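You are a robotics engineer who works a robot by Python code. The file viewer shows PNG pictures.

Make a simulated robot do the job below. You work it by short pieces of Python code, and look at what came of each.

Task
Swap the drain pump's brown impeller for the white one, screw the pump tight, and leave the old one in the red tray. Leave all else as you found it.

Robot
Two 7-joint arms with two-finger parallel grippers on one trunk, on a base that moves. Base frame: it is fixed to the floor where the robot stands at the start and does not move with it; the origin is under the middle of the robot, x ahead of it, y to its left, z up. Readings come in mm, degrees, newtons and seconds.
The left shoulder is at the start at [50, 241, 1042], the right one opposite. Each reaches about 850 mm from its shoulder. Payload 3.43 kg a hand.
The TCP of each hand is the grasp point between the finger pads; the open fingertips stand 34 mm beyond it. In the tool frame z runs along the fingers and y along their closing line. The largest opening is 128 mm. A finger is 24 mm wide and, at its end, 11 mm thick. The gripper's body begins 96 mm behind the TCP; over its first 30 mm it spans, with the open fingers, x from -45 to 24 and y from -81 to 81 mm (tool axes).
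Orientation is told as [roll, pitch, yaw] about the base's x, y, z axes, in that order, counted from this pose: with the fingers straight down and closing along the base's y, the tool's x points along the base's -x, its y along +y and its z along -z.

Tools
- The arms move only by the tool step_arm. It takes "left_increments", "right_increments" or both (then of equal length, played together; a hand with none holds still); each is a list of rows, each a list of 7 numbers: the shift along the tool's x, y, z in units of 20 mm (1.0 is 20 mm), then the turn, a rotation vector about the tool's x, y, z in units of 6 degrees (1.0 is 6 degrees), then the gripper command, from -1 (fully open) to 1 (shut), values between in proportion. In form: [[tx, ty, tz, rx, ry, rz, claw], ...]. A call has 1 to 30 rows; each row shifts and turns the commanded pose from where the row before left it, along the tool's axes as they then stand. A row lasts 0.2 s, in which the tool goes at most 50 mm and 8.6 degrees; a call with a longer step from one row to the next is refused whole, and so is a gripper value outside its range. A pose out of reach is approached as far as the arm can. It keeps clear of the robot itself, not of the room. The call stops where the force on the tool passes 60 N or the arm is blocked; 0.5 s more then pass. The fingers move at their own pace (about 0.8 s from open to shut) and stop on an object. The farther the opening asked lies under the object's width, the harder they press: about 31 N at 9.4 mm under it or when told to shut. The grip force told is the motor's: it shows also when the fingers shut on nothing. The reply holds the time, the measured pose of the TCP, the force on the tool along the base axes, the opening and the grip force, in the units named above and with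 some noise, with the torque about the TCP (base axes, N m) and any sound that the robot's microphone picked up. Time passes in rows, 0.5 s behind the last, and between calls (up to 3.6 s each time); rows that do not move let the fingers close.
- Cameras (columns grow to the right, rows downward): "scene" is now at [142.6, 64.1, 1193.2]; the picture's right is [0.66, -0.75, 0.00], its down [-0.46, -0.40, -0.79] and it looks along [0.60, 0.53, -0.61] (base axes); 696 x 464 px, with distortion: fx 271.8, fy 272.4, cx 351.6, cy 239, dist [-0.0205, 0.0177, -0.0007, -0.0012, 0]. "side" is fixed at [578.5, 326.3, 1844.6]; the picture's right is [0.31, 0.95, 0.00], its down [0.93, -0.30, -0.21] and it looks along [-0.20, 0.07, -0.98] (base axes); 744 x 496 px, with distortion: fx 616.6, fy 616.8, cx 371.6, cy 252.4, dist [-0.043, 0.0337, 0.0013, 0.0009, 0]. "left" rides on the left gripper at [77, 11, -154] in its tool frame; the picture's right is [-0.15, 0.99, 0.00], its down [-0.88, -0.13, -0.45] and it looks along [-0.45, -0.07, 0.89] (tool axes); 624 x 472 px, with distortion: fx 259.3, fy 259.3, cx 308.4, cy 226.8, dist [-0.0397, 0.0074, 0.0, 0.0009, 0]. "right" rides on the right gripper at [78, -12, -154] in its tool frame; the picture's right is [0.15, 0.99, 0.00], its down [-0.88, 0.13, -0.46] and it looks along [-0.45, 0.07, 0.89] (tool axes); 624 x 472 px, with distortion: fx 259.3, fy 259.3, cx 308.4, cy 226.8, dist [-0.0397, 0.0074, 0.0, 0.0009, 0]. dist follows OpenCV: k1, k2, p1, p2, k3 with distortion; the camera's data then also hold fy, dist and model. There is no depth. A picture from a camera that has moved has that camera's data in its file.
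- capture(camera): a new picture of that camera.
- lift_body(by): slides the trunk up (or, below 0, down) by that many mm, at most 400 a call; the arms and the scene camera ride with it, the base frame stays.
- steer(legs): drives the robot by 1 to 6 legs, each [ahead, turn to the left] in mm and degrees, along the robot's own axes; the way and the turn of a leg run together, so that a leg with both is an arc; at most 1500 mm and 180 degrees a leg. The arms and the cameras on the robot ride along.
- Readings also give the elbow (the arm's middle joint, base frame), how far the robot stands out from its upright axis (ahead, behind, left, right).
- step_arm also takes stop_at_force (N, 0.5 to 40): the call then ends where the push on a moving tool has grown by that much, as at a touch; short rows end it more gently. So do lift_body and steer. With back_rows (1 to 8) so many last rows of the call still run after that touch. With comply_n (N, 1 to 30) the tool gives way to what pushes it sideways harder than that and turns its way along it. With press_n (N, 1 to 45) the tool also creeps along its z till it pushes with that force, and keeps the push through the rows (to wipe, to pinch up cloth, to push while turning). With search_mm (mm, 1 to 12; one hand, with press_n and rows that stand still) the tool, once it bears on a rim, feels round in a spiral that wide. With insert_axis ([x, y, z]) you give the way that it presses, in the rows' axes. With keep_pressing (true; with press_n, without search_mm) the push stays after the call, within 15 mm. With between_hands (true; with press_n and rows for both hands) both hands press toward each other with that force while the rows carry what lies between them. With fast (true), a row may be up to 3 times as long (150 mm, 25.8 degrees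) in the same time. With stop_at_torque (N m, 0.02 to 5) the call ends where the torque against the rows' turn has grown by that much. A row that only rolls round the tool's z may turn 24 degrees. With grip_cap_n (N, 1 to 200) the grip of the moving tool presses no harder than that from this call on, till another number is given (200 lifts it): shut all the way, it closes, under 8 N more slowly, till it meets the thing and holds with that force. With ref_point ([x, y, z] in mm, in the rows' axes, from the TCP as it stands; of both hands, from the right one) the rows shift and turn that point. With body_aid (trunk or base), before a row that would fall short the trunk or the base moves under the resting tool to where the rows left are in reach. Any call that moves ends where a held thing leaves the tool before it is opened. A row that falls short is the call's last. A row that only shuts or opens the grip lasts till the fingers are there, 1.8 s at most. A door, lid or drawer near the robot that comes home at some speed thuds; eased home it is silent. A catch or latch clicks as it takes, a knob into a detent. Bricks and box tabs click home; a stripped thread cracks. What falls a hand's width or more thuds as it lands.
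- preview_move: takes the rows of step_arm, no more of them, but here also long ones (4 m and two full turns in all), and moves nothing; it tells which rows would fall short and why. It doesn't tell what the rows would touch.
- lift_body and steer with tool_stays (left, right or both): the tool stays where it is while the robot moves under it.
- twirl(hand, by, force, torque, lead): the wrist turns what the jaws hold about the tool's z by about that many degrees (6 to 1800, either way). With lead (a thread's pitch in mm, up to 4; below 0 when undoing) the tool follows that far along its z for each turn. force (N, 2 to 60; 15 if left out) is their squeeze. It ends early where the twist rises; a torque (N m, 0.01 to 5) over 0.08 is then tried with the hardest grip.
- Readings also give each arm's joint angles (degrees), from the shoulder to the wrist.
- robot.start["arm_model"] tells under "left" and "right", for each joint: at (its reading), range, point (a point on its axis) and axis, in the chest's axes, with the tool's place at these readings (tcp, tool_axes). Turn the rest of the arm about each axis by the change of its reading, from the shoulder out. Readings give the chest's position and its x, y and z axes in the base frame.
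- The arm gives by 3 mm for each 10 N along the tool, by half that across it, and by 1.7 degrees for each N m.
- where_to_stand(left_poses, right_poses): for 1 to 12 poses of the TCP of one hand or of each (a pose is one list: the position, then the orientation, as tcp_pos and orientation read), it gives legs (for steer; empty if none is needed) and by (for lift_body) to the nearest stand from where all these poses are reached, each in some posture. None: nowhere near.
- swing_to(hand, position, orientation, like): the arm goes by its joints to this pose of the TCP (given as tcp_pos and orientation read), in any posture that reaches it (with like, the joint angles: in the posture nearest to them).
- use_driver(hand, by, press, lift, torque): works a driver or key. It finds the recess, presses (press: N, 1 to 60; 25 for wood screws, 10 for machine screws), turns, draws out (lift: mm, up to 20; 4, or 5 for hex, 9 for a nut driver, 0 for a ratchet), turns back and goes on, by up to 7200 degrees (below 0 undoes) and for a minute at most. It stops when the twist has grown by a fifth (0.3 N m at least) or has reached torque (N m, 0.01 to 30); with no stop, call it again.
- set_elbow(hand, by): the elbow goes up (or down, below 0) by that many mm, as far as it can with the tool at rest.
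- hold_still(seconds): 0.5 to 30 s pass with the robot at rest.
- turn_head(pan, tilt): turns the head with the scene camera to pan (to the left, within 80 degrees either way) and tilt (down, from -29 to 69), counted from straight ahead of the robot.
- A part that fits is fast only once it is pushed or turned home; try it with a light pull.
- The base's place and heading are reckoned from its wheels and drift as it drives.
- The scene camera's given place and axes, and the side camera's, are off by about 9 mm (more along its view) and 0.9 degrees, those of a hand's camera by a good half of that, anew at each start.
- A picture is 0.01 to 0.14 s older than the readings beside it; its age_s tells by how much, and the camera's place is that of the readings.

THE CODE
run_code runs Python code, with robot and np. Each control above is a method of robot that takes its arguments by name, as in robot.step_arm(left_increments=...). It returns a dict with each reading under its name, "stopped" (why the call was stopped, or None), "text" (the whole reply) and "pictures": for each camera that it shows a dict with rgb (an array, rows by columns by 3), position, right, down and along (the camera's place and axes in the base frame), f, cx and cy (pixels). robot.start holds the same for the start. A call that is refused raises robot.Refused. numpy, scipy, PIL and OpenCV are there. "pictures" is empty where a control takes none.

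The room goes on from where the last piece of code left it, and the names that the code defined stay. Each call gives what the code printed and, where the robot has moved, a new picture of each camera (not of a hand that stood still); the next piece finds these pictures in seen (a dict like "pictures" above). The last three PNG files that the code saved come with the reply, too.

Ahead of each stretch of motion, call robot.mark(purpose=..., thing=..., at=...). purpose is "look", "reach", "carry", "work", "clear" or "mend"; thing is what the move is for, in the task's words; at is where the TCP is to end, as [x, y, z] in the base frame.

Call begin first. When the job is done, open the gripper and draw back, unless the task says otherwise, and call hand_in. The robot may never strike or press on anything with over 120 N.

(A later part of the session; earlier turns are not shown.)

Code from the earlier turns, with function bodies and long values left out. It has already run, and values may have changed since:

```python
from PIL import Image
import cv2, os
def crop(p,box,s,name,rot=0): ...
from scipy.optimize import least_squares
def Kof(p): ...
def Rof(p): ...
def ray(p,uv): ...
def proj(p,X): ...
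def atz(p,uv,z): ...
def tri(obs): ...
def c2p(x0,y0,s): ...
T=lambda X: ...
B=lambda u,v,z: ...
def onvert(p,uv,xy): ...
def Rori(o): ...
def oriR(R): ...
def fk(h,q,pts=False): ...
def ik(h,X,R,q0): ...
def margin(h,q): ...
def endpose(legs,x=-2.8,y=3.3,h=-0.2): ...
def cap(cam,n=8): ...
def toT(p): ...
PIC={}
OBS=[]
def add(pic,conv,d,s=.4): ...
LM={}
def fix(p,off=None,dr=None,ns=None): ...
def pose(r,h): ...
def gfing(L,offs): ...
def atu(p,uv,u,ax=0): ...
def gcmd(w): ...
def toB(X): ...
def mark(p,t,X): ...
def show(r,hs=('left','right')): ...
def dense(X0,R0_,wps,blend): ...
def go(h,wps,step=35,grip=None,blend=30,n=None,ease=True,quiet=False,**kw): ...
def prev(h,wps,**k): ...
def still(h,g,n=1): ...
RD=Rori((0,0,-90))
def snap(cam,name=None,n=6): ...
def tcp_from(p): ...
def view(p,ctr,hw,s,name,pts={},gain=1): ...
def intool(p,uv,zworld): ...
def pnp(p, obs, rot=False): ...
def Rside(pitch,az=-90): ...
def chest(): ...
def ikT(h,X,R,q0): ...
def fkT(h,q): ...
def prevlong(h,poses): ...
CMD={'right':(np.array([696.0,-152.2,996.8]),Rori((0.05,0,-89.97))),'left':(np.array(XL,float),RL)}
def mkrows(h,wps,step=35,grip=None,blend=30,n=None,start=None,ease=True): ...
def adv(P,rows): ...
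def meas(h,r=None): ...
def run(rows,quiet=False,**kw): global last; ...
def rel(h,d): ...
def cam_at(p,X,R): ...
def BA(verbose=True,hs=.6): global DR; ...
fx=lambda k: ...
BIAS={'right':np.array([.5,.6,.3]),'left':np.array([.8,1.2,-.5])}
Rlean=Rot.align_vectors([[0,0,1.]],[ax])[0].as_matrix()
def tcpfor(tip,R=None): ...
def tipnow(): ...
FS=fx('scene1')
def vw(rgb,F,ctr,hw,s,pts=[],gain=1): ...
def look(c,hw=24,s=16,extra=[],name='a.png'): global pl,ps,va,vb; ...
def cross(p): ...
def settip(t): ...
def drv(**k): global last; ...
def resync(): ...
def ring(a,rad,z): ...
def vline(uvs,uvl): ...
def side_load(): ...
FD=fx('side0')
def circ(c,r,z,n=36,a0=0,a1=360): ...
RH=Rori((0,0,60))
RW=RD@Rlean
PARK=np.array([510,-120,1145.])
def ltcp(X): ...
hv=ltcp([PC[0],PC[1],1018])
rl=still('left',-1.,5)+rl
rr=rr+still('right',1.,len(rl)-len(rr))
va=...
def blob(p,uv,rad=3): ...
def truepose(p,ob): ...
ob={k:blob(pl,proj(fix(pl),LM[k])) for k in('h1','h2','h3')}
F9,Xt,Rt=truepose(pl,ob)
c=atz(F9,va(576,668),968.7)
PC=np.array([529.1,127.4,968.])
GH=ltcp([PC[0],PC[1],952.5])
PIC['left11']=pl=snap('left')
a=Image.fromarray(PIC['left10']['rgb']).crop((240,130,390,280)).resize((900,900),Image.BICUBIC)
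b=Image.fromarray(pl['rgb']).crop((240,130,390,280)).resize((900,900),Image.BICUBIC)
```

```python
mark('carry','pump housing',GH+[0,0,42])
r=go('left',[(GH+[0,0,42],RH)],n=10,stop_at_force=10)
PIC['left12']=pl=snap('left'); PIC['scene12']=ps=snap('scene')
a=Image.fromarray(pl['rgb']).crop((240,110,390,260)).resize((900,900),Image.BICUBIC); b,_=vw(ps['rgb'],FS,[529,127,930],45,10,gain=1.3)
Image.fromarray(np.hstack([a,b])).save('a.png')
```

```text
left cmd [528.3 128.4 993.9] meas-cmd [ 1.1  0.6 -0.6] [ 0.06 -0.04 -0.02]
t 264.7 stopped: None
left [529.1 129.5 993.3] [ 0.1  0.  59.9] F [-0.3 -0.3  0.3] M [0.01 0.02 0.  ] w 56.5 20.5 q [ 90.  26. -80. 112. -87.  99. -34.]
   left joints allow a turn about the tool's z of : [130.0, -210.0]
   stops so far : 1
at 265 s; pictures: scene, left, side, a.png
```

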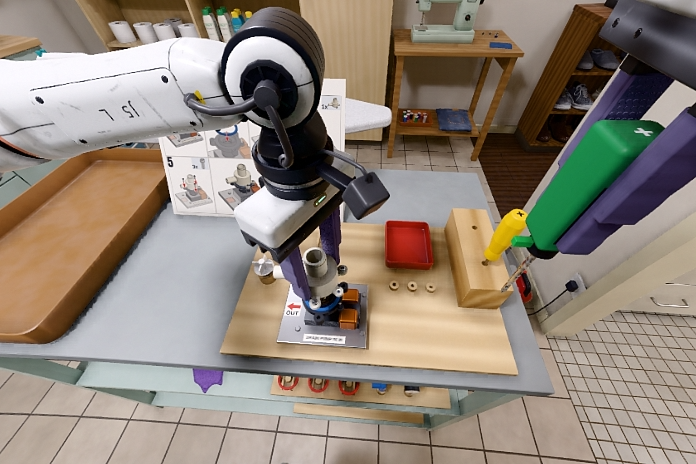

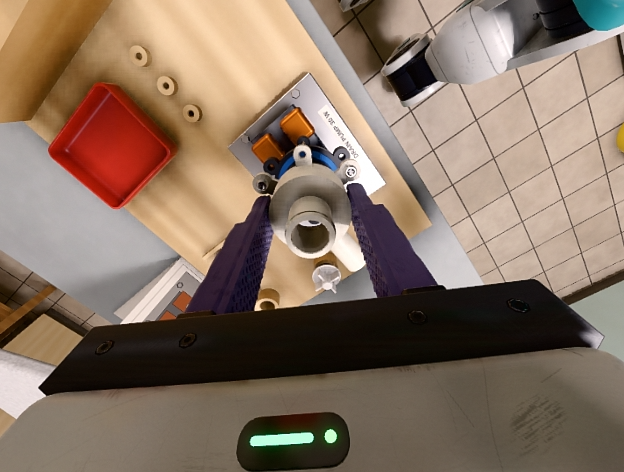

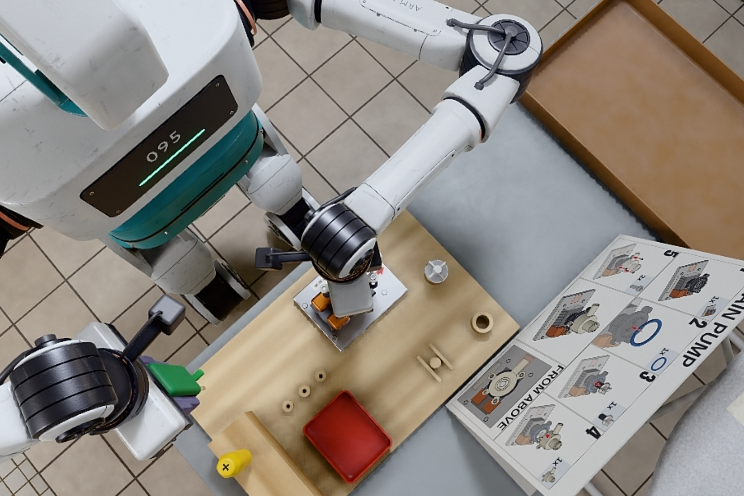

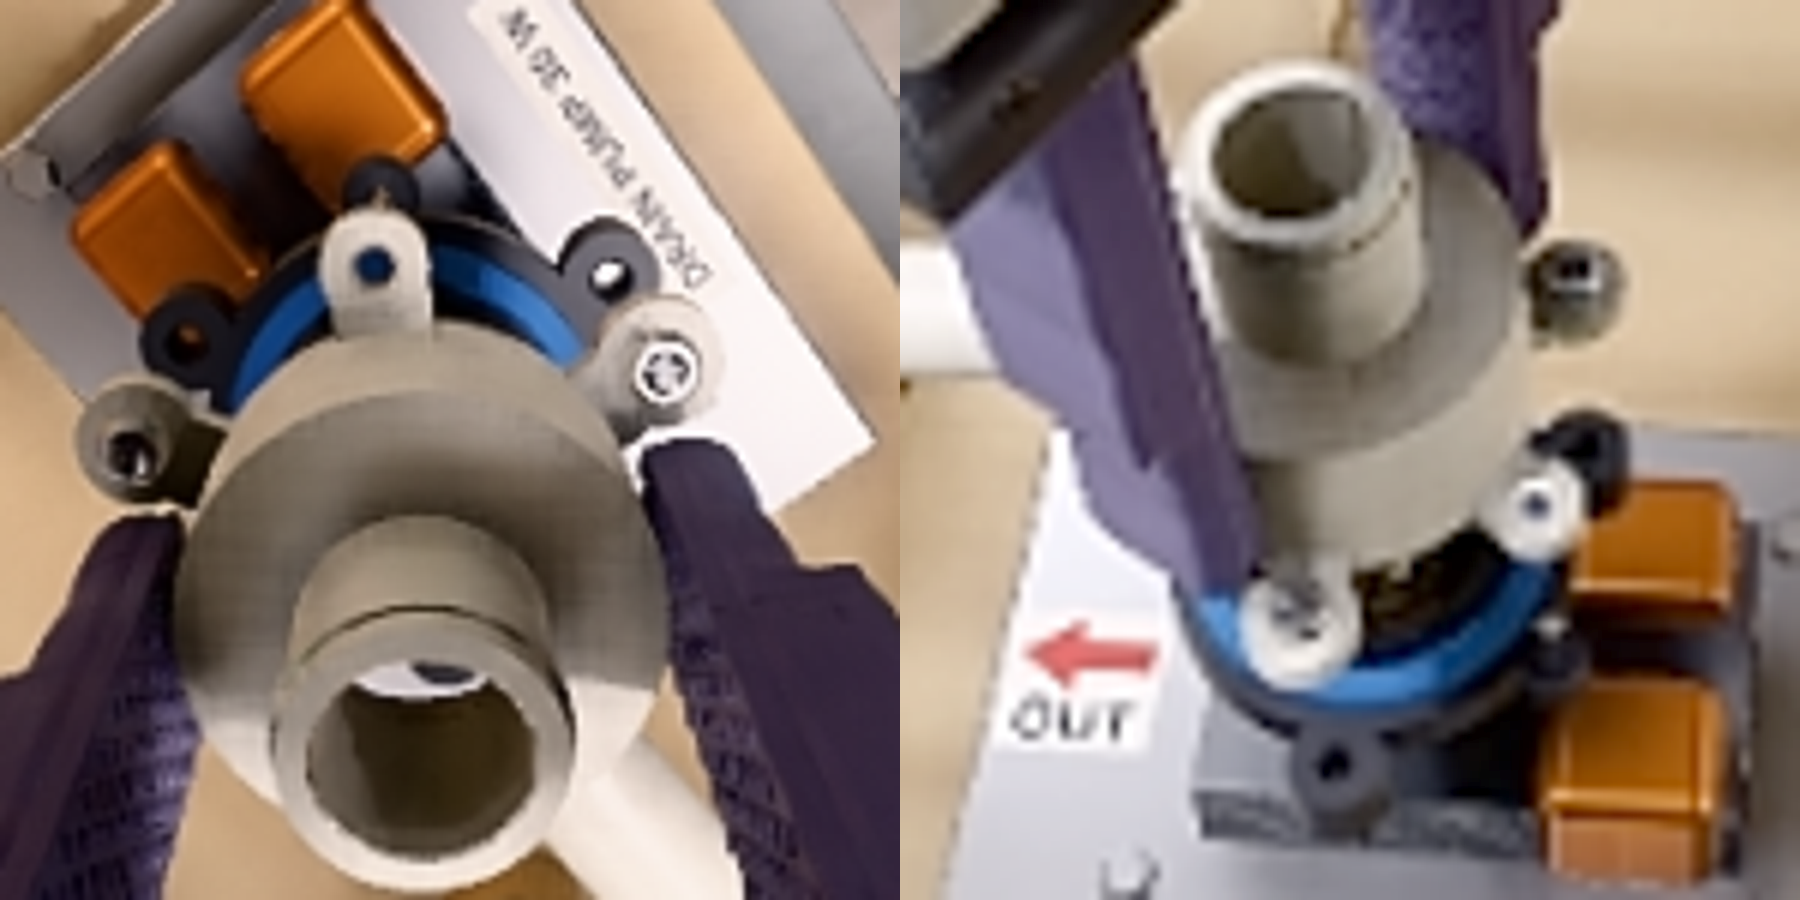

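```python
GRST=ltcp([704.6,152.0,881.3])
mark('carry','pump housing',GRST)
go('left',[(GRST+[-40,-6,108],RH),(GRST+[0,0,60],RH),(GRST+[0,0,18],RH)],step=22,blend=40)
PIC['left13']=pl=snap('left'); PIC['scene13']=ps=snap('scene'); PIC['side13']=snap('side')
va=view(pl,(330,170),(130,110),6,'a.png',{'r':[[u,v,834.5] for u in(677.3,732) for v in(138,165.6)],'c':circ(LM['cup'],10,850.8,12)})
a,vb=vw(ps['rgb'],FS,[529,127,915],36,12,gain=1.5); b,vc=vw(PIC['side13']['rgb'],FD,[529,127,915],36,12,gain=1.5)
Image.fromarray(np.hstack([a,b])).save('b.png')
```

```text
left cmd [703.8 153.  898.7] meas-cmd [-0.4  1.4 -2.1] [ 0.05 -0.02  0.07]
t 267.7 stopped: None
left [702.5 154.3 897.1] [ 0.1  0.  59.9] F [ 0.8  0.6 -1. ] M [-0.    0.01 -0.02] w 56.5 20.7 q [ 82.  16. -86.  69. -97.  89. -69.]
   left joints allow a turn about the tool's z of : [100.0, -240.0]
   stops so far : 1
a.png c2p (200, 60, 6)
at 268 s; pictures: scene, left, side, a.png, b.png
```

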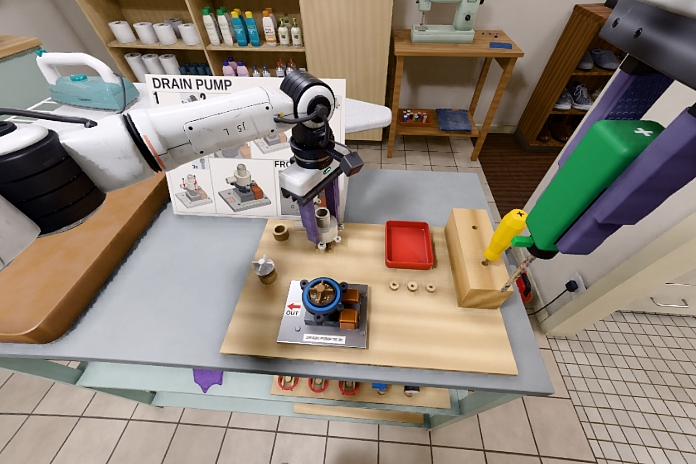

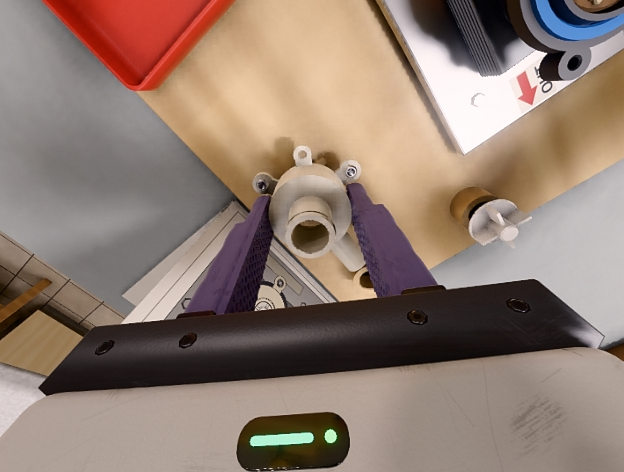

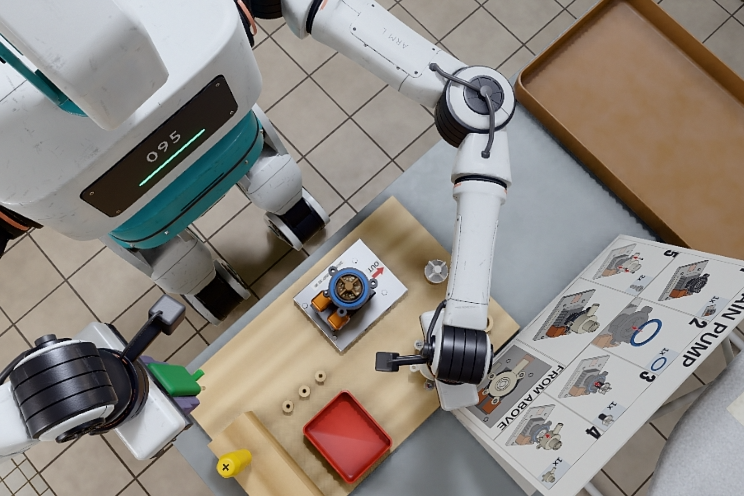

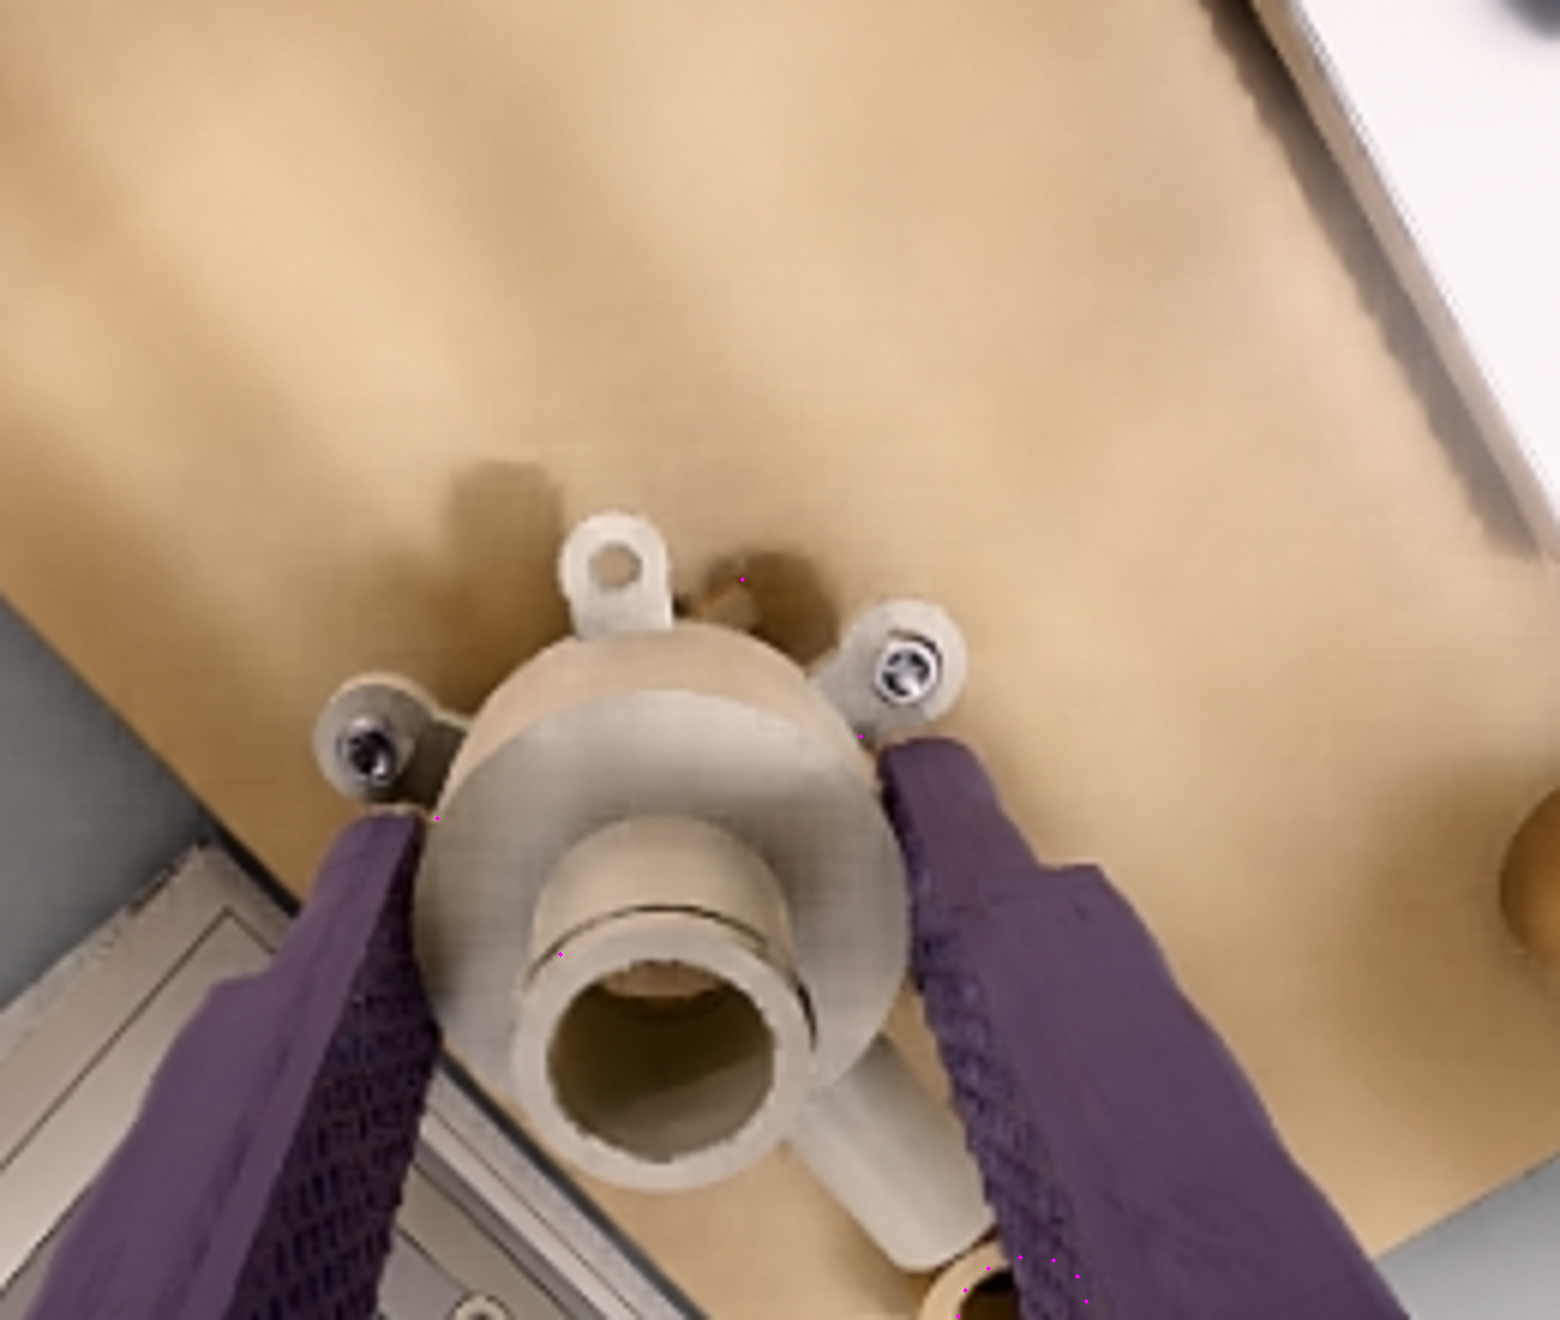

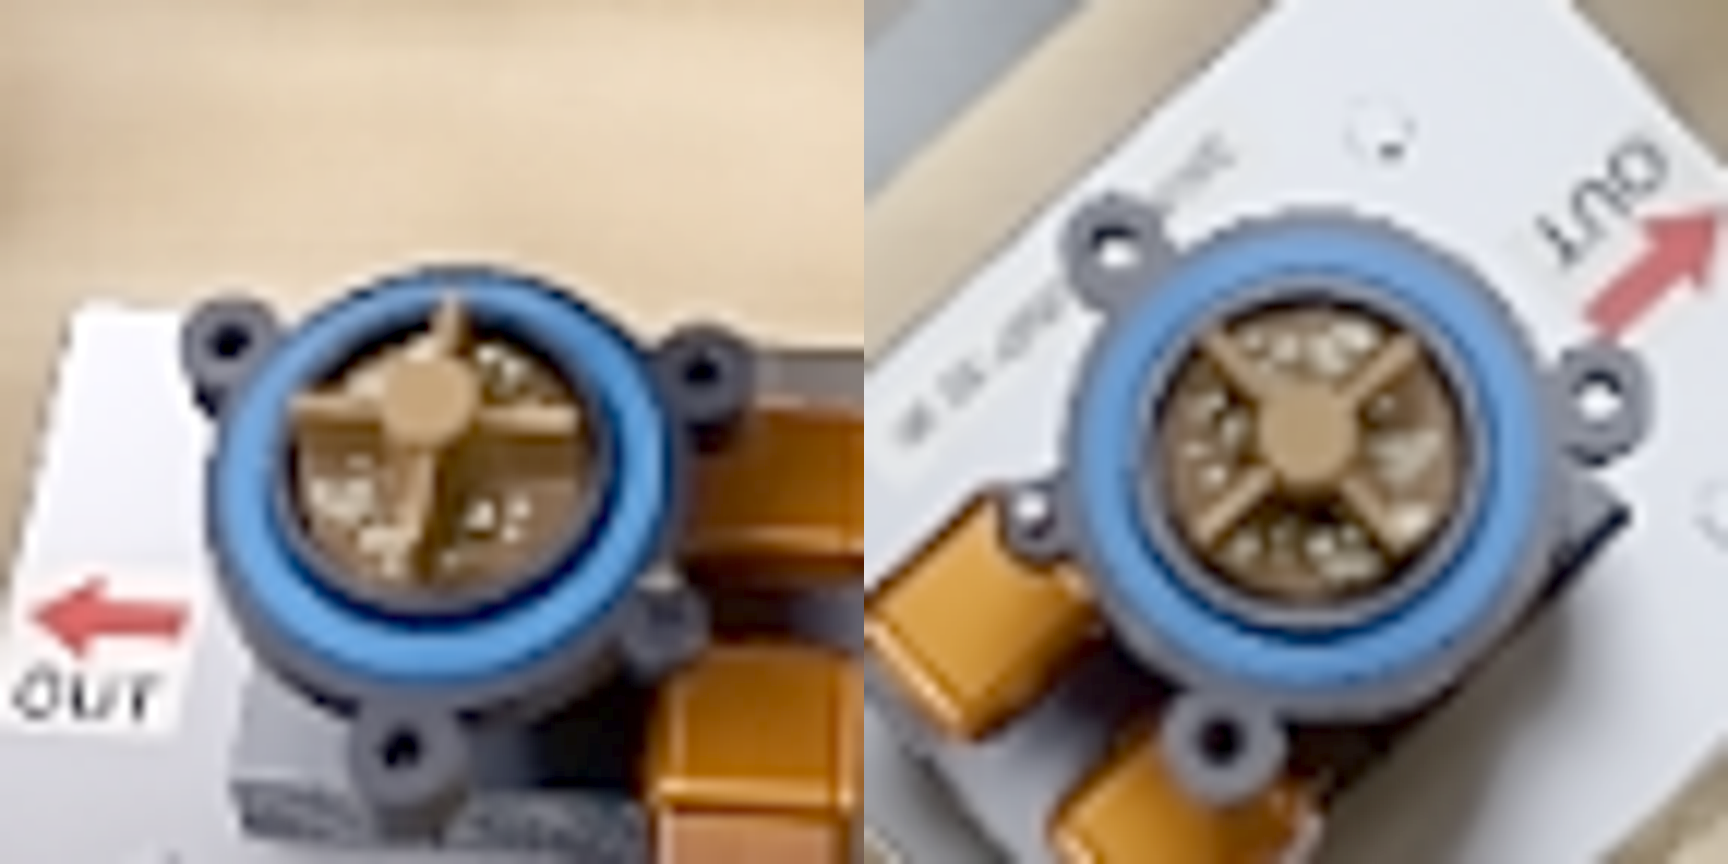

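```python
for n,a,b in [('hub',(428,399),(1310,437)),('bossF',(403,750),(1112,246)),('bossR',(704,372),(1221,739)),('bossB',(229,341),(1601,395)),('pin',(658,585),(1030,511)),('vane+v',(288,409),(1417,345)),('vane-v',(578,420),(1203,540))]:
    X,e=tri([(FS,np.array(vb(*a))),(FD,np.array(vc(b[0]-864,b[1])))]); print(n,X,e); LM[n]=X
va=view(pl,(520,140),(100,125),5,'a.png',{'p':[LM[k] for k in('plBL','white','bossB')]})
Xh=CMD['left'][0]+BIAS['left']
a,vb=vw(ps['rgb'],FS,Xh+[0,0,-20],30,14,np.vstack([circ(Xh,10,Xh[2]+16.2,12),[Xh+[-38,0,-37],Xh+[-17.9,-31.3,-40.5]]]),gain=1.3); Image.fromarray(a).save('b.png')
```

```text
hub [529.73 127.77 924.24] [array([ 0.3, -0. ]), array([ 0.2, -0.2])]
bossF [490.9  127.33 903.5 ] [array([ 0.2, -0. ]), array([ 0.1, -0.2])]
bossR [547.99  94.41 903.36] [array([0., 0.]), array([ 0., -0.])]
bossB [548.32 160.5  903.32] [array([ 0.1, -0. ]), array([ 0.1, -0.1])]
pin [511.03  96.16 913.37] [array([0.4, 0. ]), array([ 0.3, -0.3])]
vane+v [529.53 146.36 919.69] [array([ 0.4, -0. ]), array([ 0.3, -0.4])]
vane-v [529.85 108.83 920.85] [array([-0., -0.]), array([-0.,  0.])]
a.png c2p (420, 15, 5)
at 268 s; pictures: a.png, b.png
```

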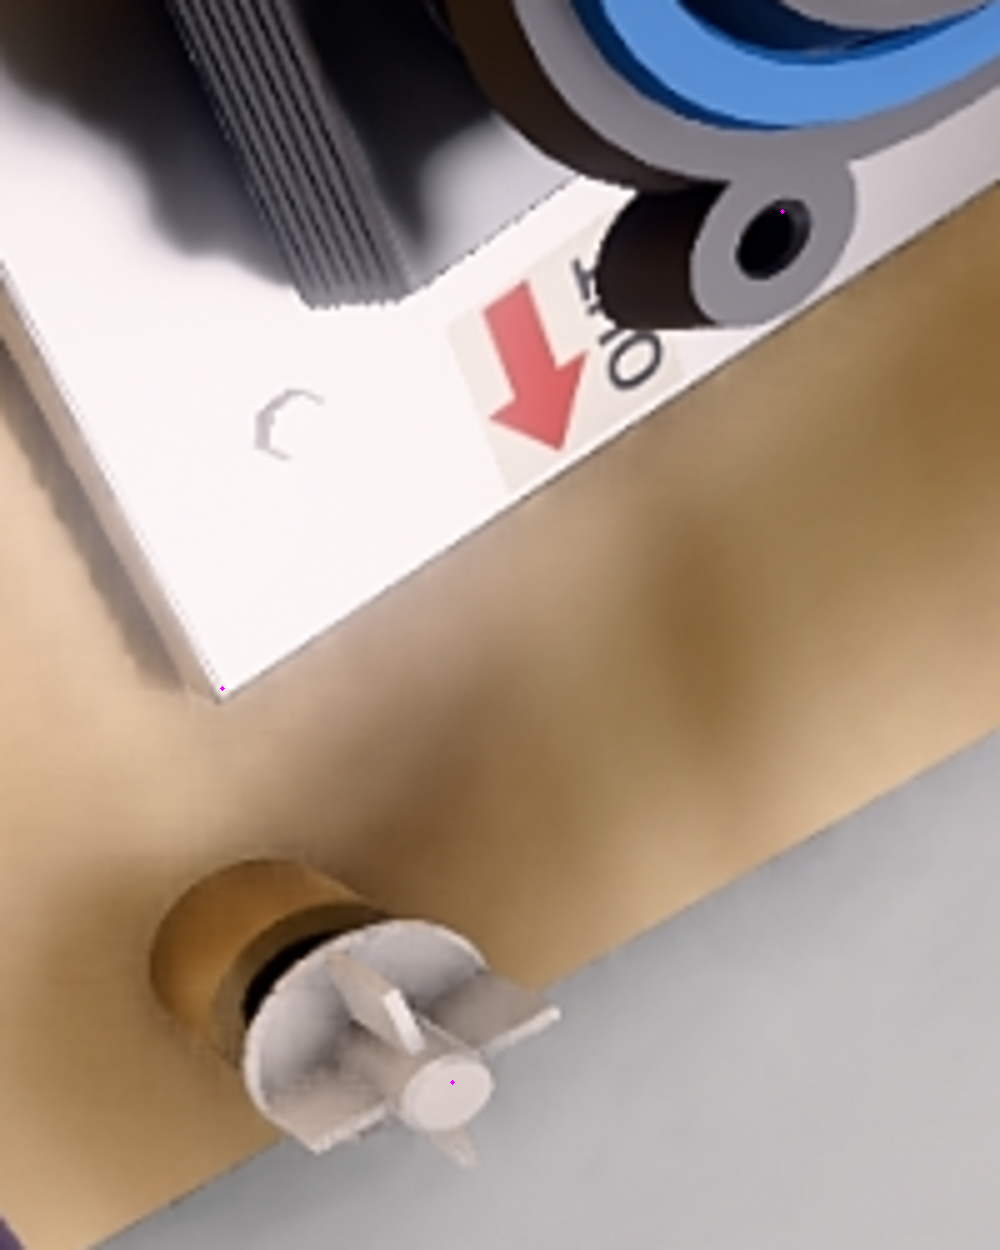

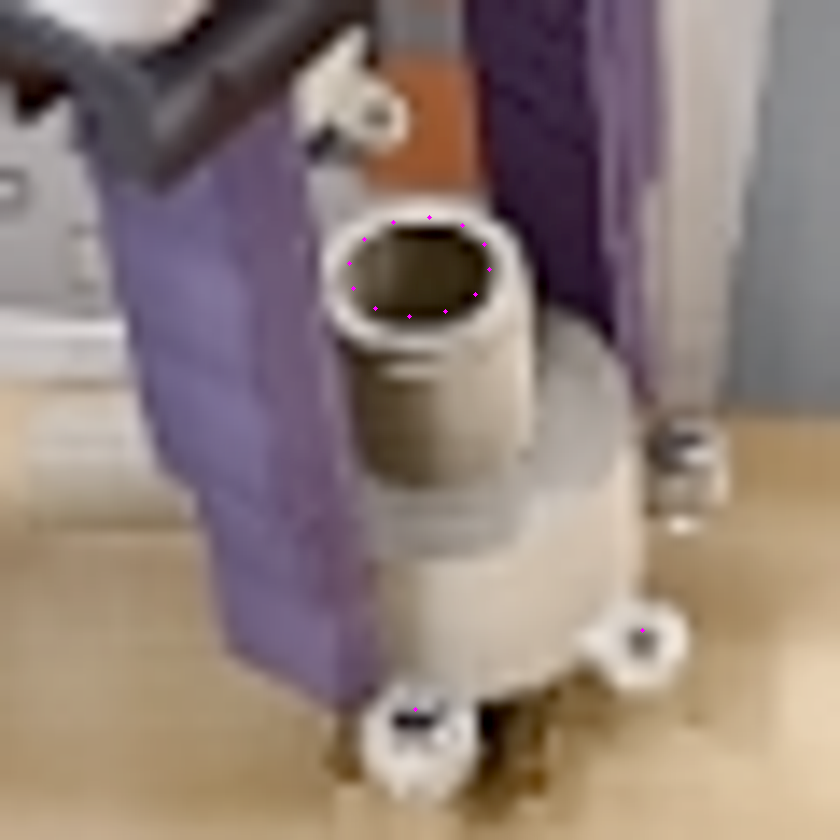

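```python
ob={'plBL':np.array(va(223,697)),'white':np.array(va(449,1092)),'bossB':np.array(va(773,238))}
LM['railR']=np.array([677.1,137.8,834.5]); ob['railR']=np.array(c2p(200,60,6)(741,582))
F13,Xt,Rt=truepose(pl,ob)
C0=CMD['left']
r=go('left',[(rel('left',(0.3,0,-10)),RH),(rel('left',(0.3,0,-19)),RH)],n=10,stop_at_force=3)
print(meas('left')[0])
```

```text
pnp [-1.65 -1.21  1.05 -0.07 -0.38  0.18] 0.51 TCP [703.47 153.3  897.34] [-0.45 -0.23 60.42] minus cmd [-0.33  0.3  -1.36]
t 270.4 stopped: stopped in row 10 (left hand): the force on the tool changed by as much as was asked; the commanded pose now lies on the row's line, as far along as the tool got
left [703.6 153.3 881.7] [ 0.1  0.  59.9] F [-0.9 -0.3  1.1] M [0.03 0.04 0.01] w 56.5 20.9 q [ 81.  16. -87.  68. -98.  87. -69.]
   left joints allow a turn about the tool's z of : [100.0, -240.0]
   stops so far : 1
   stopped in row 10 (left hand) : the force on the tool changed by as much as was asked; the commanded pose now lies on the row's line, as far along as the tool got
[704.34 153.3  881.45]
at 270 s; pictures: scene, left, side
```

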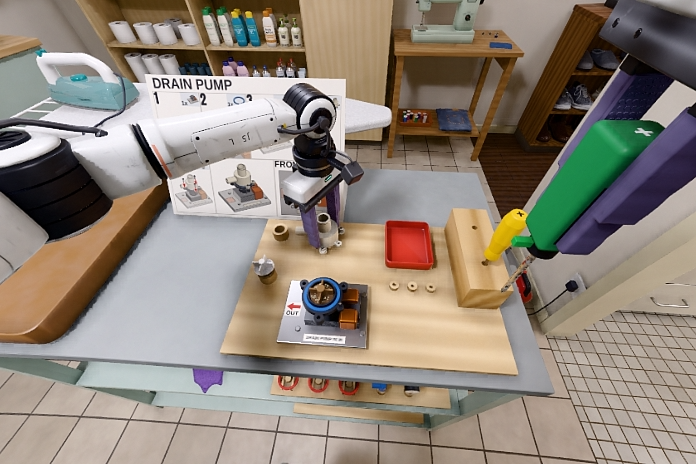

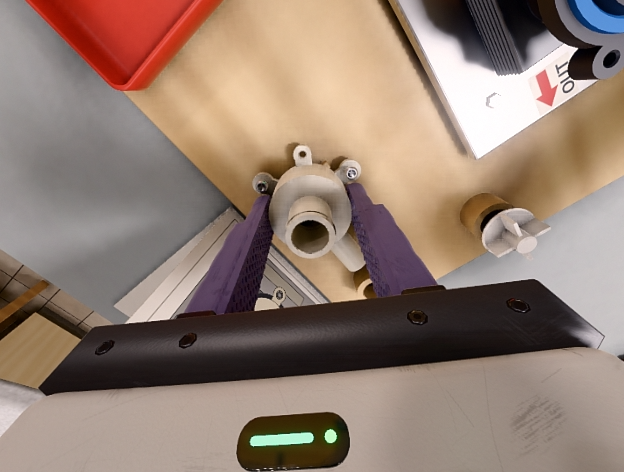

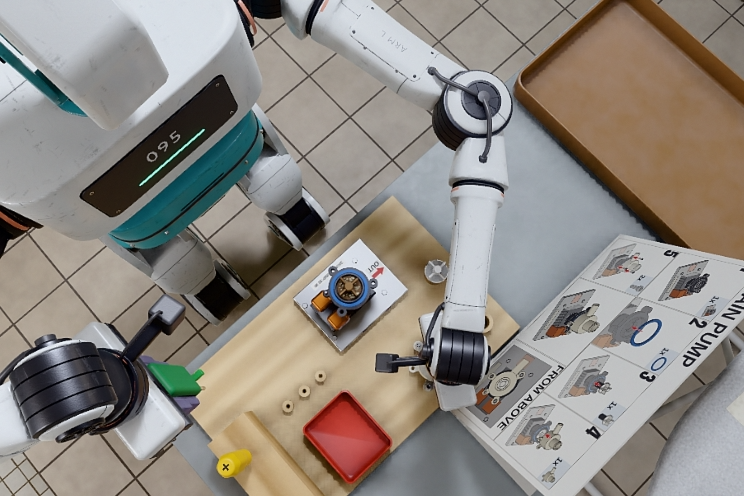

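```python
CMD['left']=(np.r_[C0[0][:2]+[.3,0],883.0],RH); GRST=CMD['left'][0].copy()
PIC['left14']=snap('left')
mark('clear','pump housing',GRST+[0,0,70])
run({'left':still('left',gcmd(74),1)},quiet=True)
PIC['left15']=snap('left')
RI=Rori((0,0,90)); hv=ltcp([529.3,127.5,978])
rows=mkrows('left',[(GRST+[0,0,92],RH),(hv+[25,4,14],Rori((0,0,88))),(hv,RI)],step=30,blend=25)
for i in range(len(rows)):
    if adv(CMD['left'],rows[:i])[0][2]>GRST[2]+80: rows[i][6]=gcmd(52)
mark('reach','brown impeller',ltcp([529.3,127.5,946]))
run({'left':rows})
PIC['left16']=pl=snap('left')
va=view(pl,[529,127,905],(85,85),8,'a.png',{'p':[LM[k] for k in('plBR','plBL','plFL','b1','bossF','bossR','bossB','pin','hub')]},gain=1.4)
```

```text
left cmd [704.1 153.  883. ] meas-cmd [ 0.3  0.3 -1.7] [ 0.05  0.01 -0.04]
left cmd [528.5 128.5 977.4] meas-cmd [ 0.2  0.3 -1.2] [ 0.01  0.04 -0.16]
t 273.9 stopped: None
left [528.1 129.2 976. ] [ 0.2  0.1 89.8] F [-0.9 -0.  -0.2] M [ 0.01 -0.02 -0.01] w 53.1 0.1 q [ 87.  26. -81. 113. -89.  98.  -5.]
   left joints allow a turn about the tool's z of : [160.0, -170.0]
   stops so far : 1
a.png c2p (224, 100, 8)
at 274 s; pictures: scene, left, side, a.png
```

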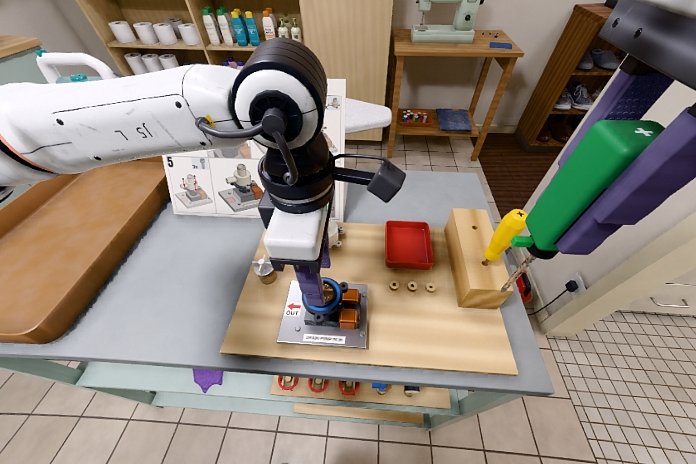

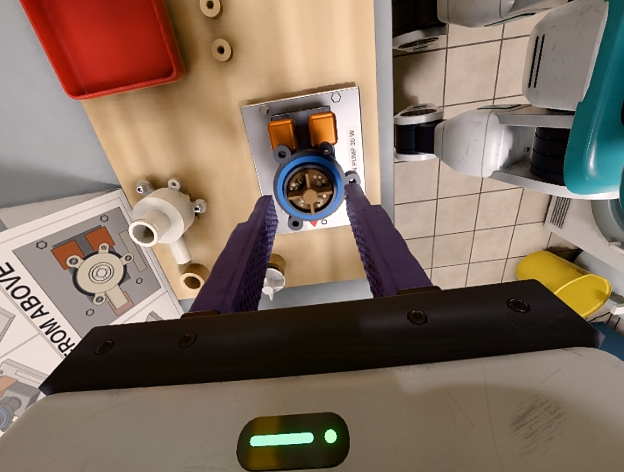

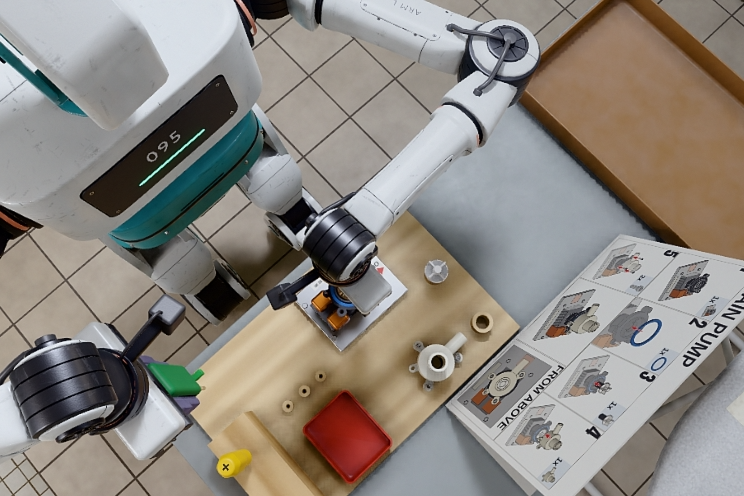

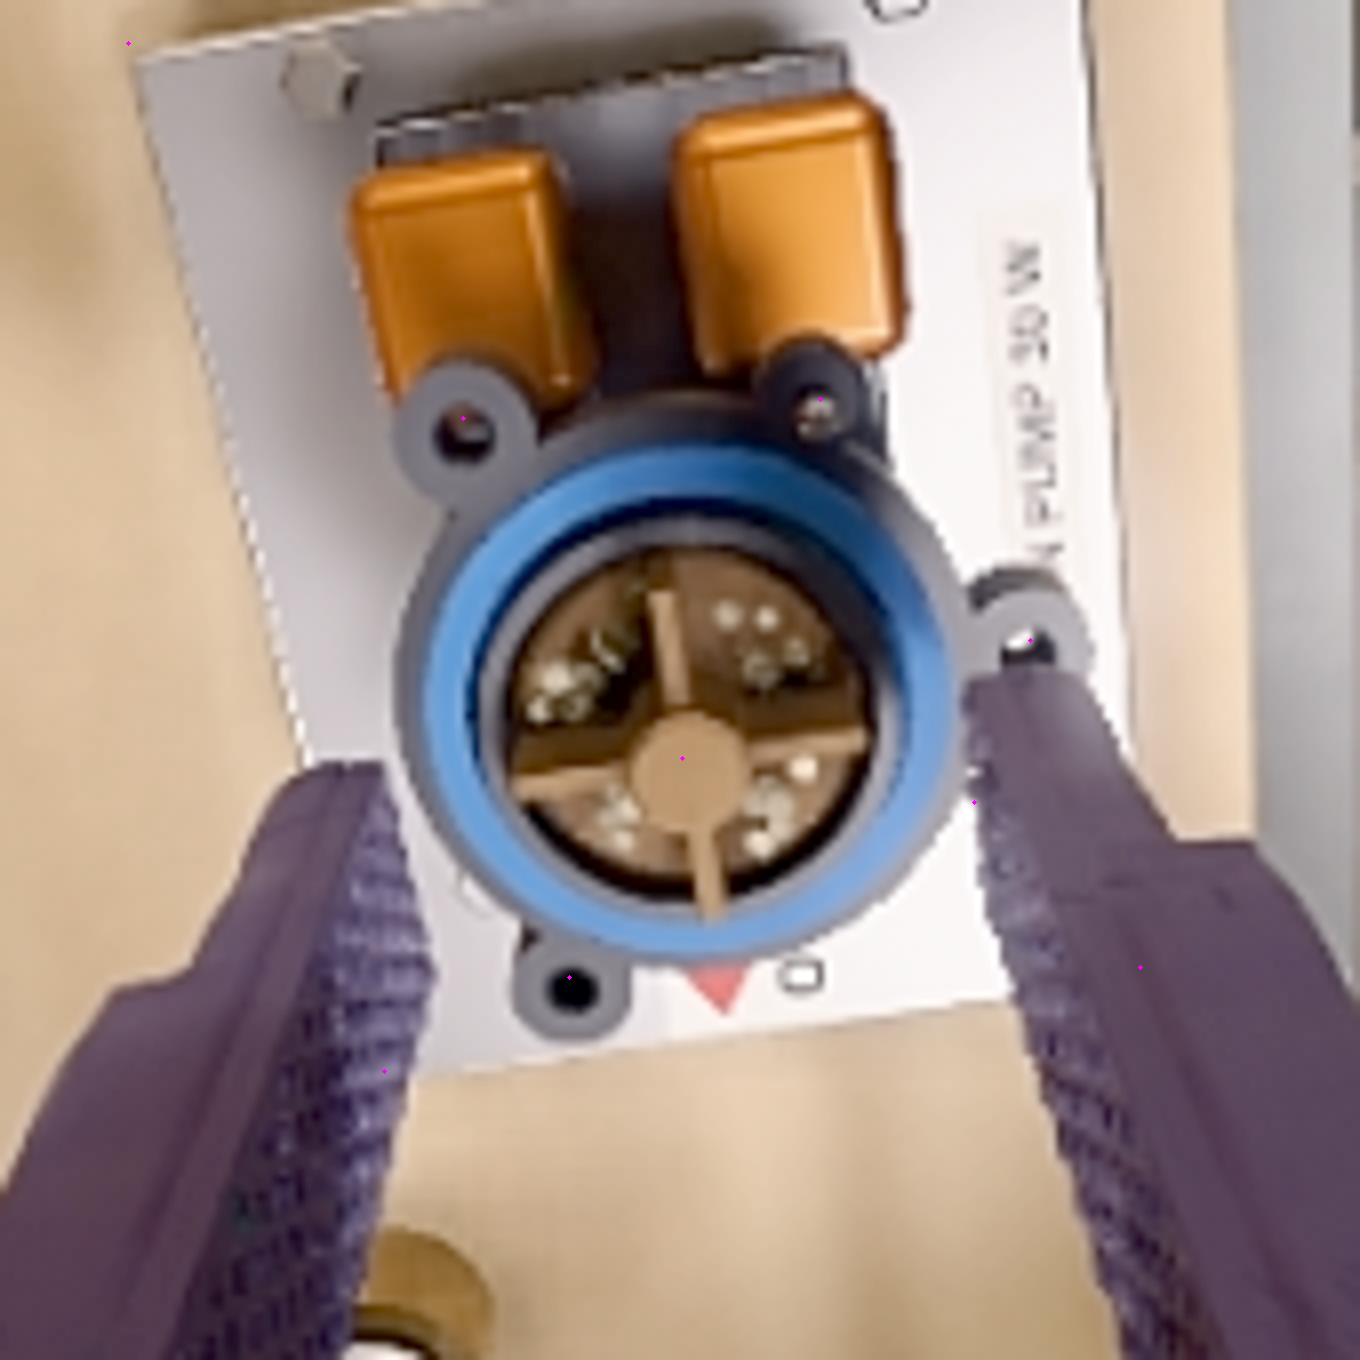

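```python
ob={k:blob(pl,proj(fix(pl),LM[k])+[1,2]) for k in('h1',)}
ob.update({k:np.array(va(*uv)) for k,uv in {'plBR':(134,61),'bossR':(464,435),'bossB':(574,989),'bossF':(1029,651),'pin':(820,417)}.items()})
F16,Xt,Rt=truepose(pl,ob)
def fitcirc(obs,x0):
    def f(x):
        return np.concatenate([[np.linalg.norm(atz(F,uv,x[2])[:2]-x[:2])-x[3] for uv in uvs] for F,uvs in obs]+[(x[:2]-x0[:2])/.3*.3])
    s=least_squares(f,np.array(x0,float)); return s.x,np.abs(s.fun).max()
print('collar out',fitcirc([(F16,[va(*p) for p in[(475,715),(905,715),(690,512),(690,922)]])],np.array([529.1,127.4,909,23])))
for n,uv in [('collar',(690,717)),('collar in',(691,721)),('seal',(690,700)),('hub',(690,772)),('vanes',(690,762)),('disc',(688,712))]: print(n,onvert(F16,va(*uv),[529.1,127.4]))
vs=[atz(F16,va(*p),921) for p in [(514,788),(866,737),(660,591),(712,921)]]; print(np.array(vs))
m=np.vstack([circ(PC,23,909,24),circ(PC,20,909,24),circ(PC,28.7,905.7,24)])
a,_=vw(pl['rgb'],F16,[529,127,905],42,10,m,gain=1.5); b,_=vw(PIC['scene13']['rgb'],FS,[529,127,905],21,20,m,gain=1.5); c,_=vw(PIC['left13']['rgb'],F13,[545,135,905],42,10,m)
Image.fromarray(np.hstack([a,b,c])).save('a.png')
```

```text
pnp [-0.5  -1.73  0.5  -0.01 -0.06 -0.19] 0.17 TCP [529.14 126.72 976.9 ] [-0.19 -0.12 89.68] minus cmd [ 0.64 -1.78 -0.5 ]
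collar out (array([529.06, 127.41, 911.1 ,  23.35]), np.float64(0.03936081798462965))
collar [529.02 127.41 907.99]
collar in [528.92 127.43 909.33]
seal [529.01 127.41 902.16]
hub [529.06 127.41 925.21]
vanes [529.06 127.41 922.25]
disc [529.24 127.38 906.3 ]
[[547.85 127.87 921.  ]
 [510.64 127.95 921.  ]
 [529.34 109.39 921.  ]
 [529.54 146.27 921.  ]]
at 274 s; pictures: none, as the robot has not moved
```

View /workdir/runs/start0/a.png

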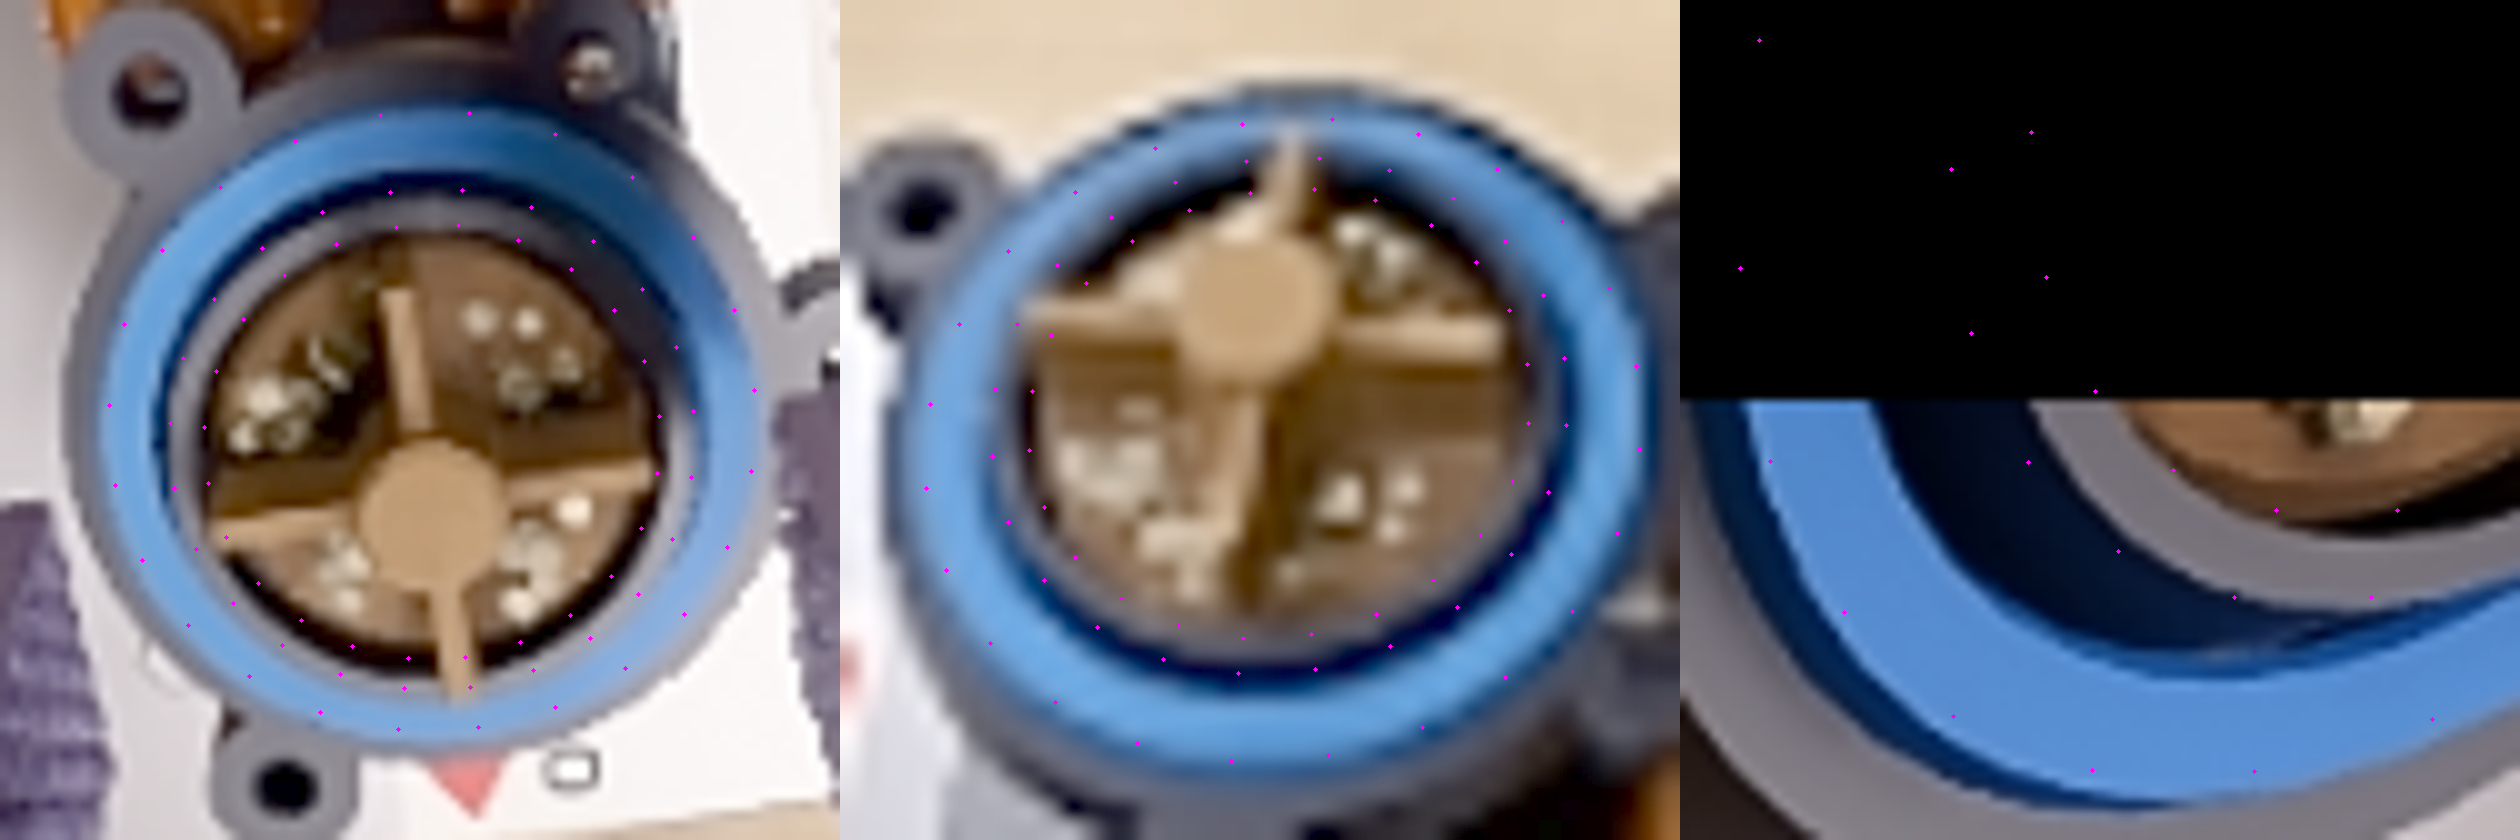

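```python
BIAS['left']=np.array([.64,-1.78,-.5])
GI=ltcp([529.15,127.6,945.7])
r=go('left',[(GI,RI)],n=6,stop_at_force=4)
PIC['left17']=snap('left')
if not r['stopped']:
    r=run({'left':still('left',1.,1)},grip_cap_n=14)
PIC['left18']=pl=snap('left')
def pair(p,q,box=(260,140,360,240),s=8,gain=1.4,name='a.png'):
    ims=[np.array(Image.fromarray(x['rgb']).crop(box).resize(((box[2]-box[0])*s,(box[3]-box[1])*s),Image.BICUBIC)) for x in(p,q)]
    Image.fromarray((255*(np.hstack(ims)/255.)**(1/gain)).astype(np.uint8)).save(name)
pair(PIC['left17'],pl)
```

```text
left cmd [528.5 129.4 946.2] meas-cmd [-0.2  0.7 -2.1] [ 0.05  0.11 -0.25]
t 275.7 stopped: None
left [528.4 130.4 943.8] [ 0.2  0.  89.7] F [0.8 0.7 0.9] M [-0.01  0.   -0.03] w 53.1 0.1 q [ 84.  26. -84. 113. -93.  95.  -5.]
   left joints allow a turn about the tool's z of : [160.0, -180.0]
   stops so far : 1
left cmd [528.5 129.4 946.2] meas-cmd [ 0.2  0.6 -2.4] [ 0.06  0.02 -0.19]
t 276.6 stopped: None
left [528.8 130.3 943.6] [ 0.1  0.  89.8] F [2.6 0.1 0.3] M [ 0.03 -0.   -0.05] w 45.8 13.0 q [ 84.  26. -84. 113. -93.  95.  -5.]
   left_mean force : [0.56, 0.34, 0.26]
   right_mean force : [-0.23, -0.14, -3.1]
   left joints allow a turn about the tool's z of : [160.0, -180.0]
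   stops so far : 1
at 277 s; pictures: scene, left, side, a.png
```

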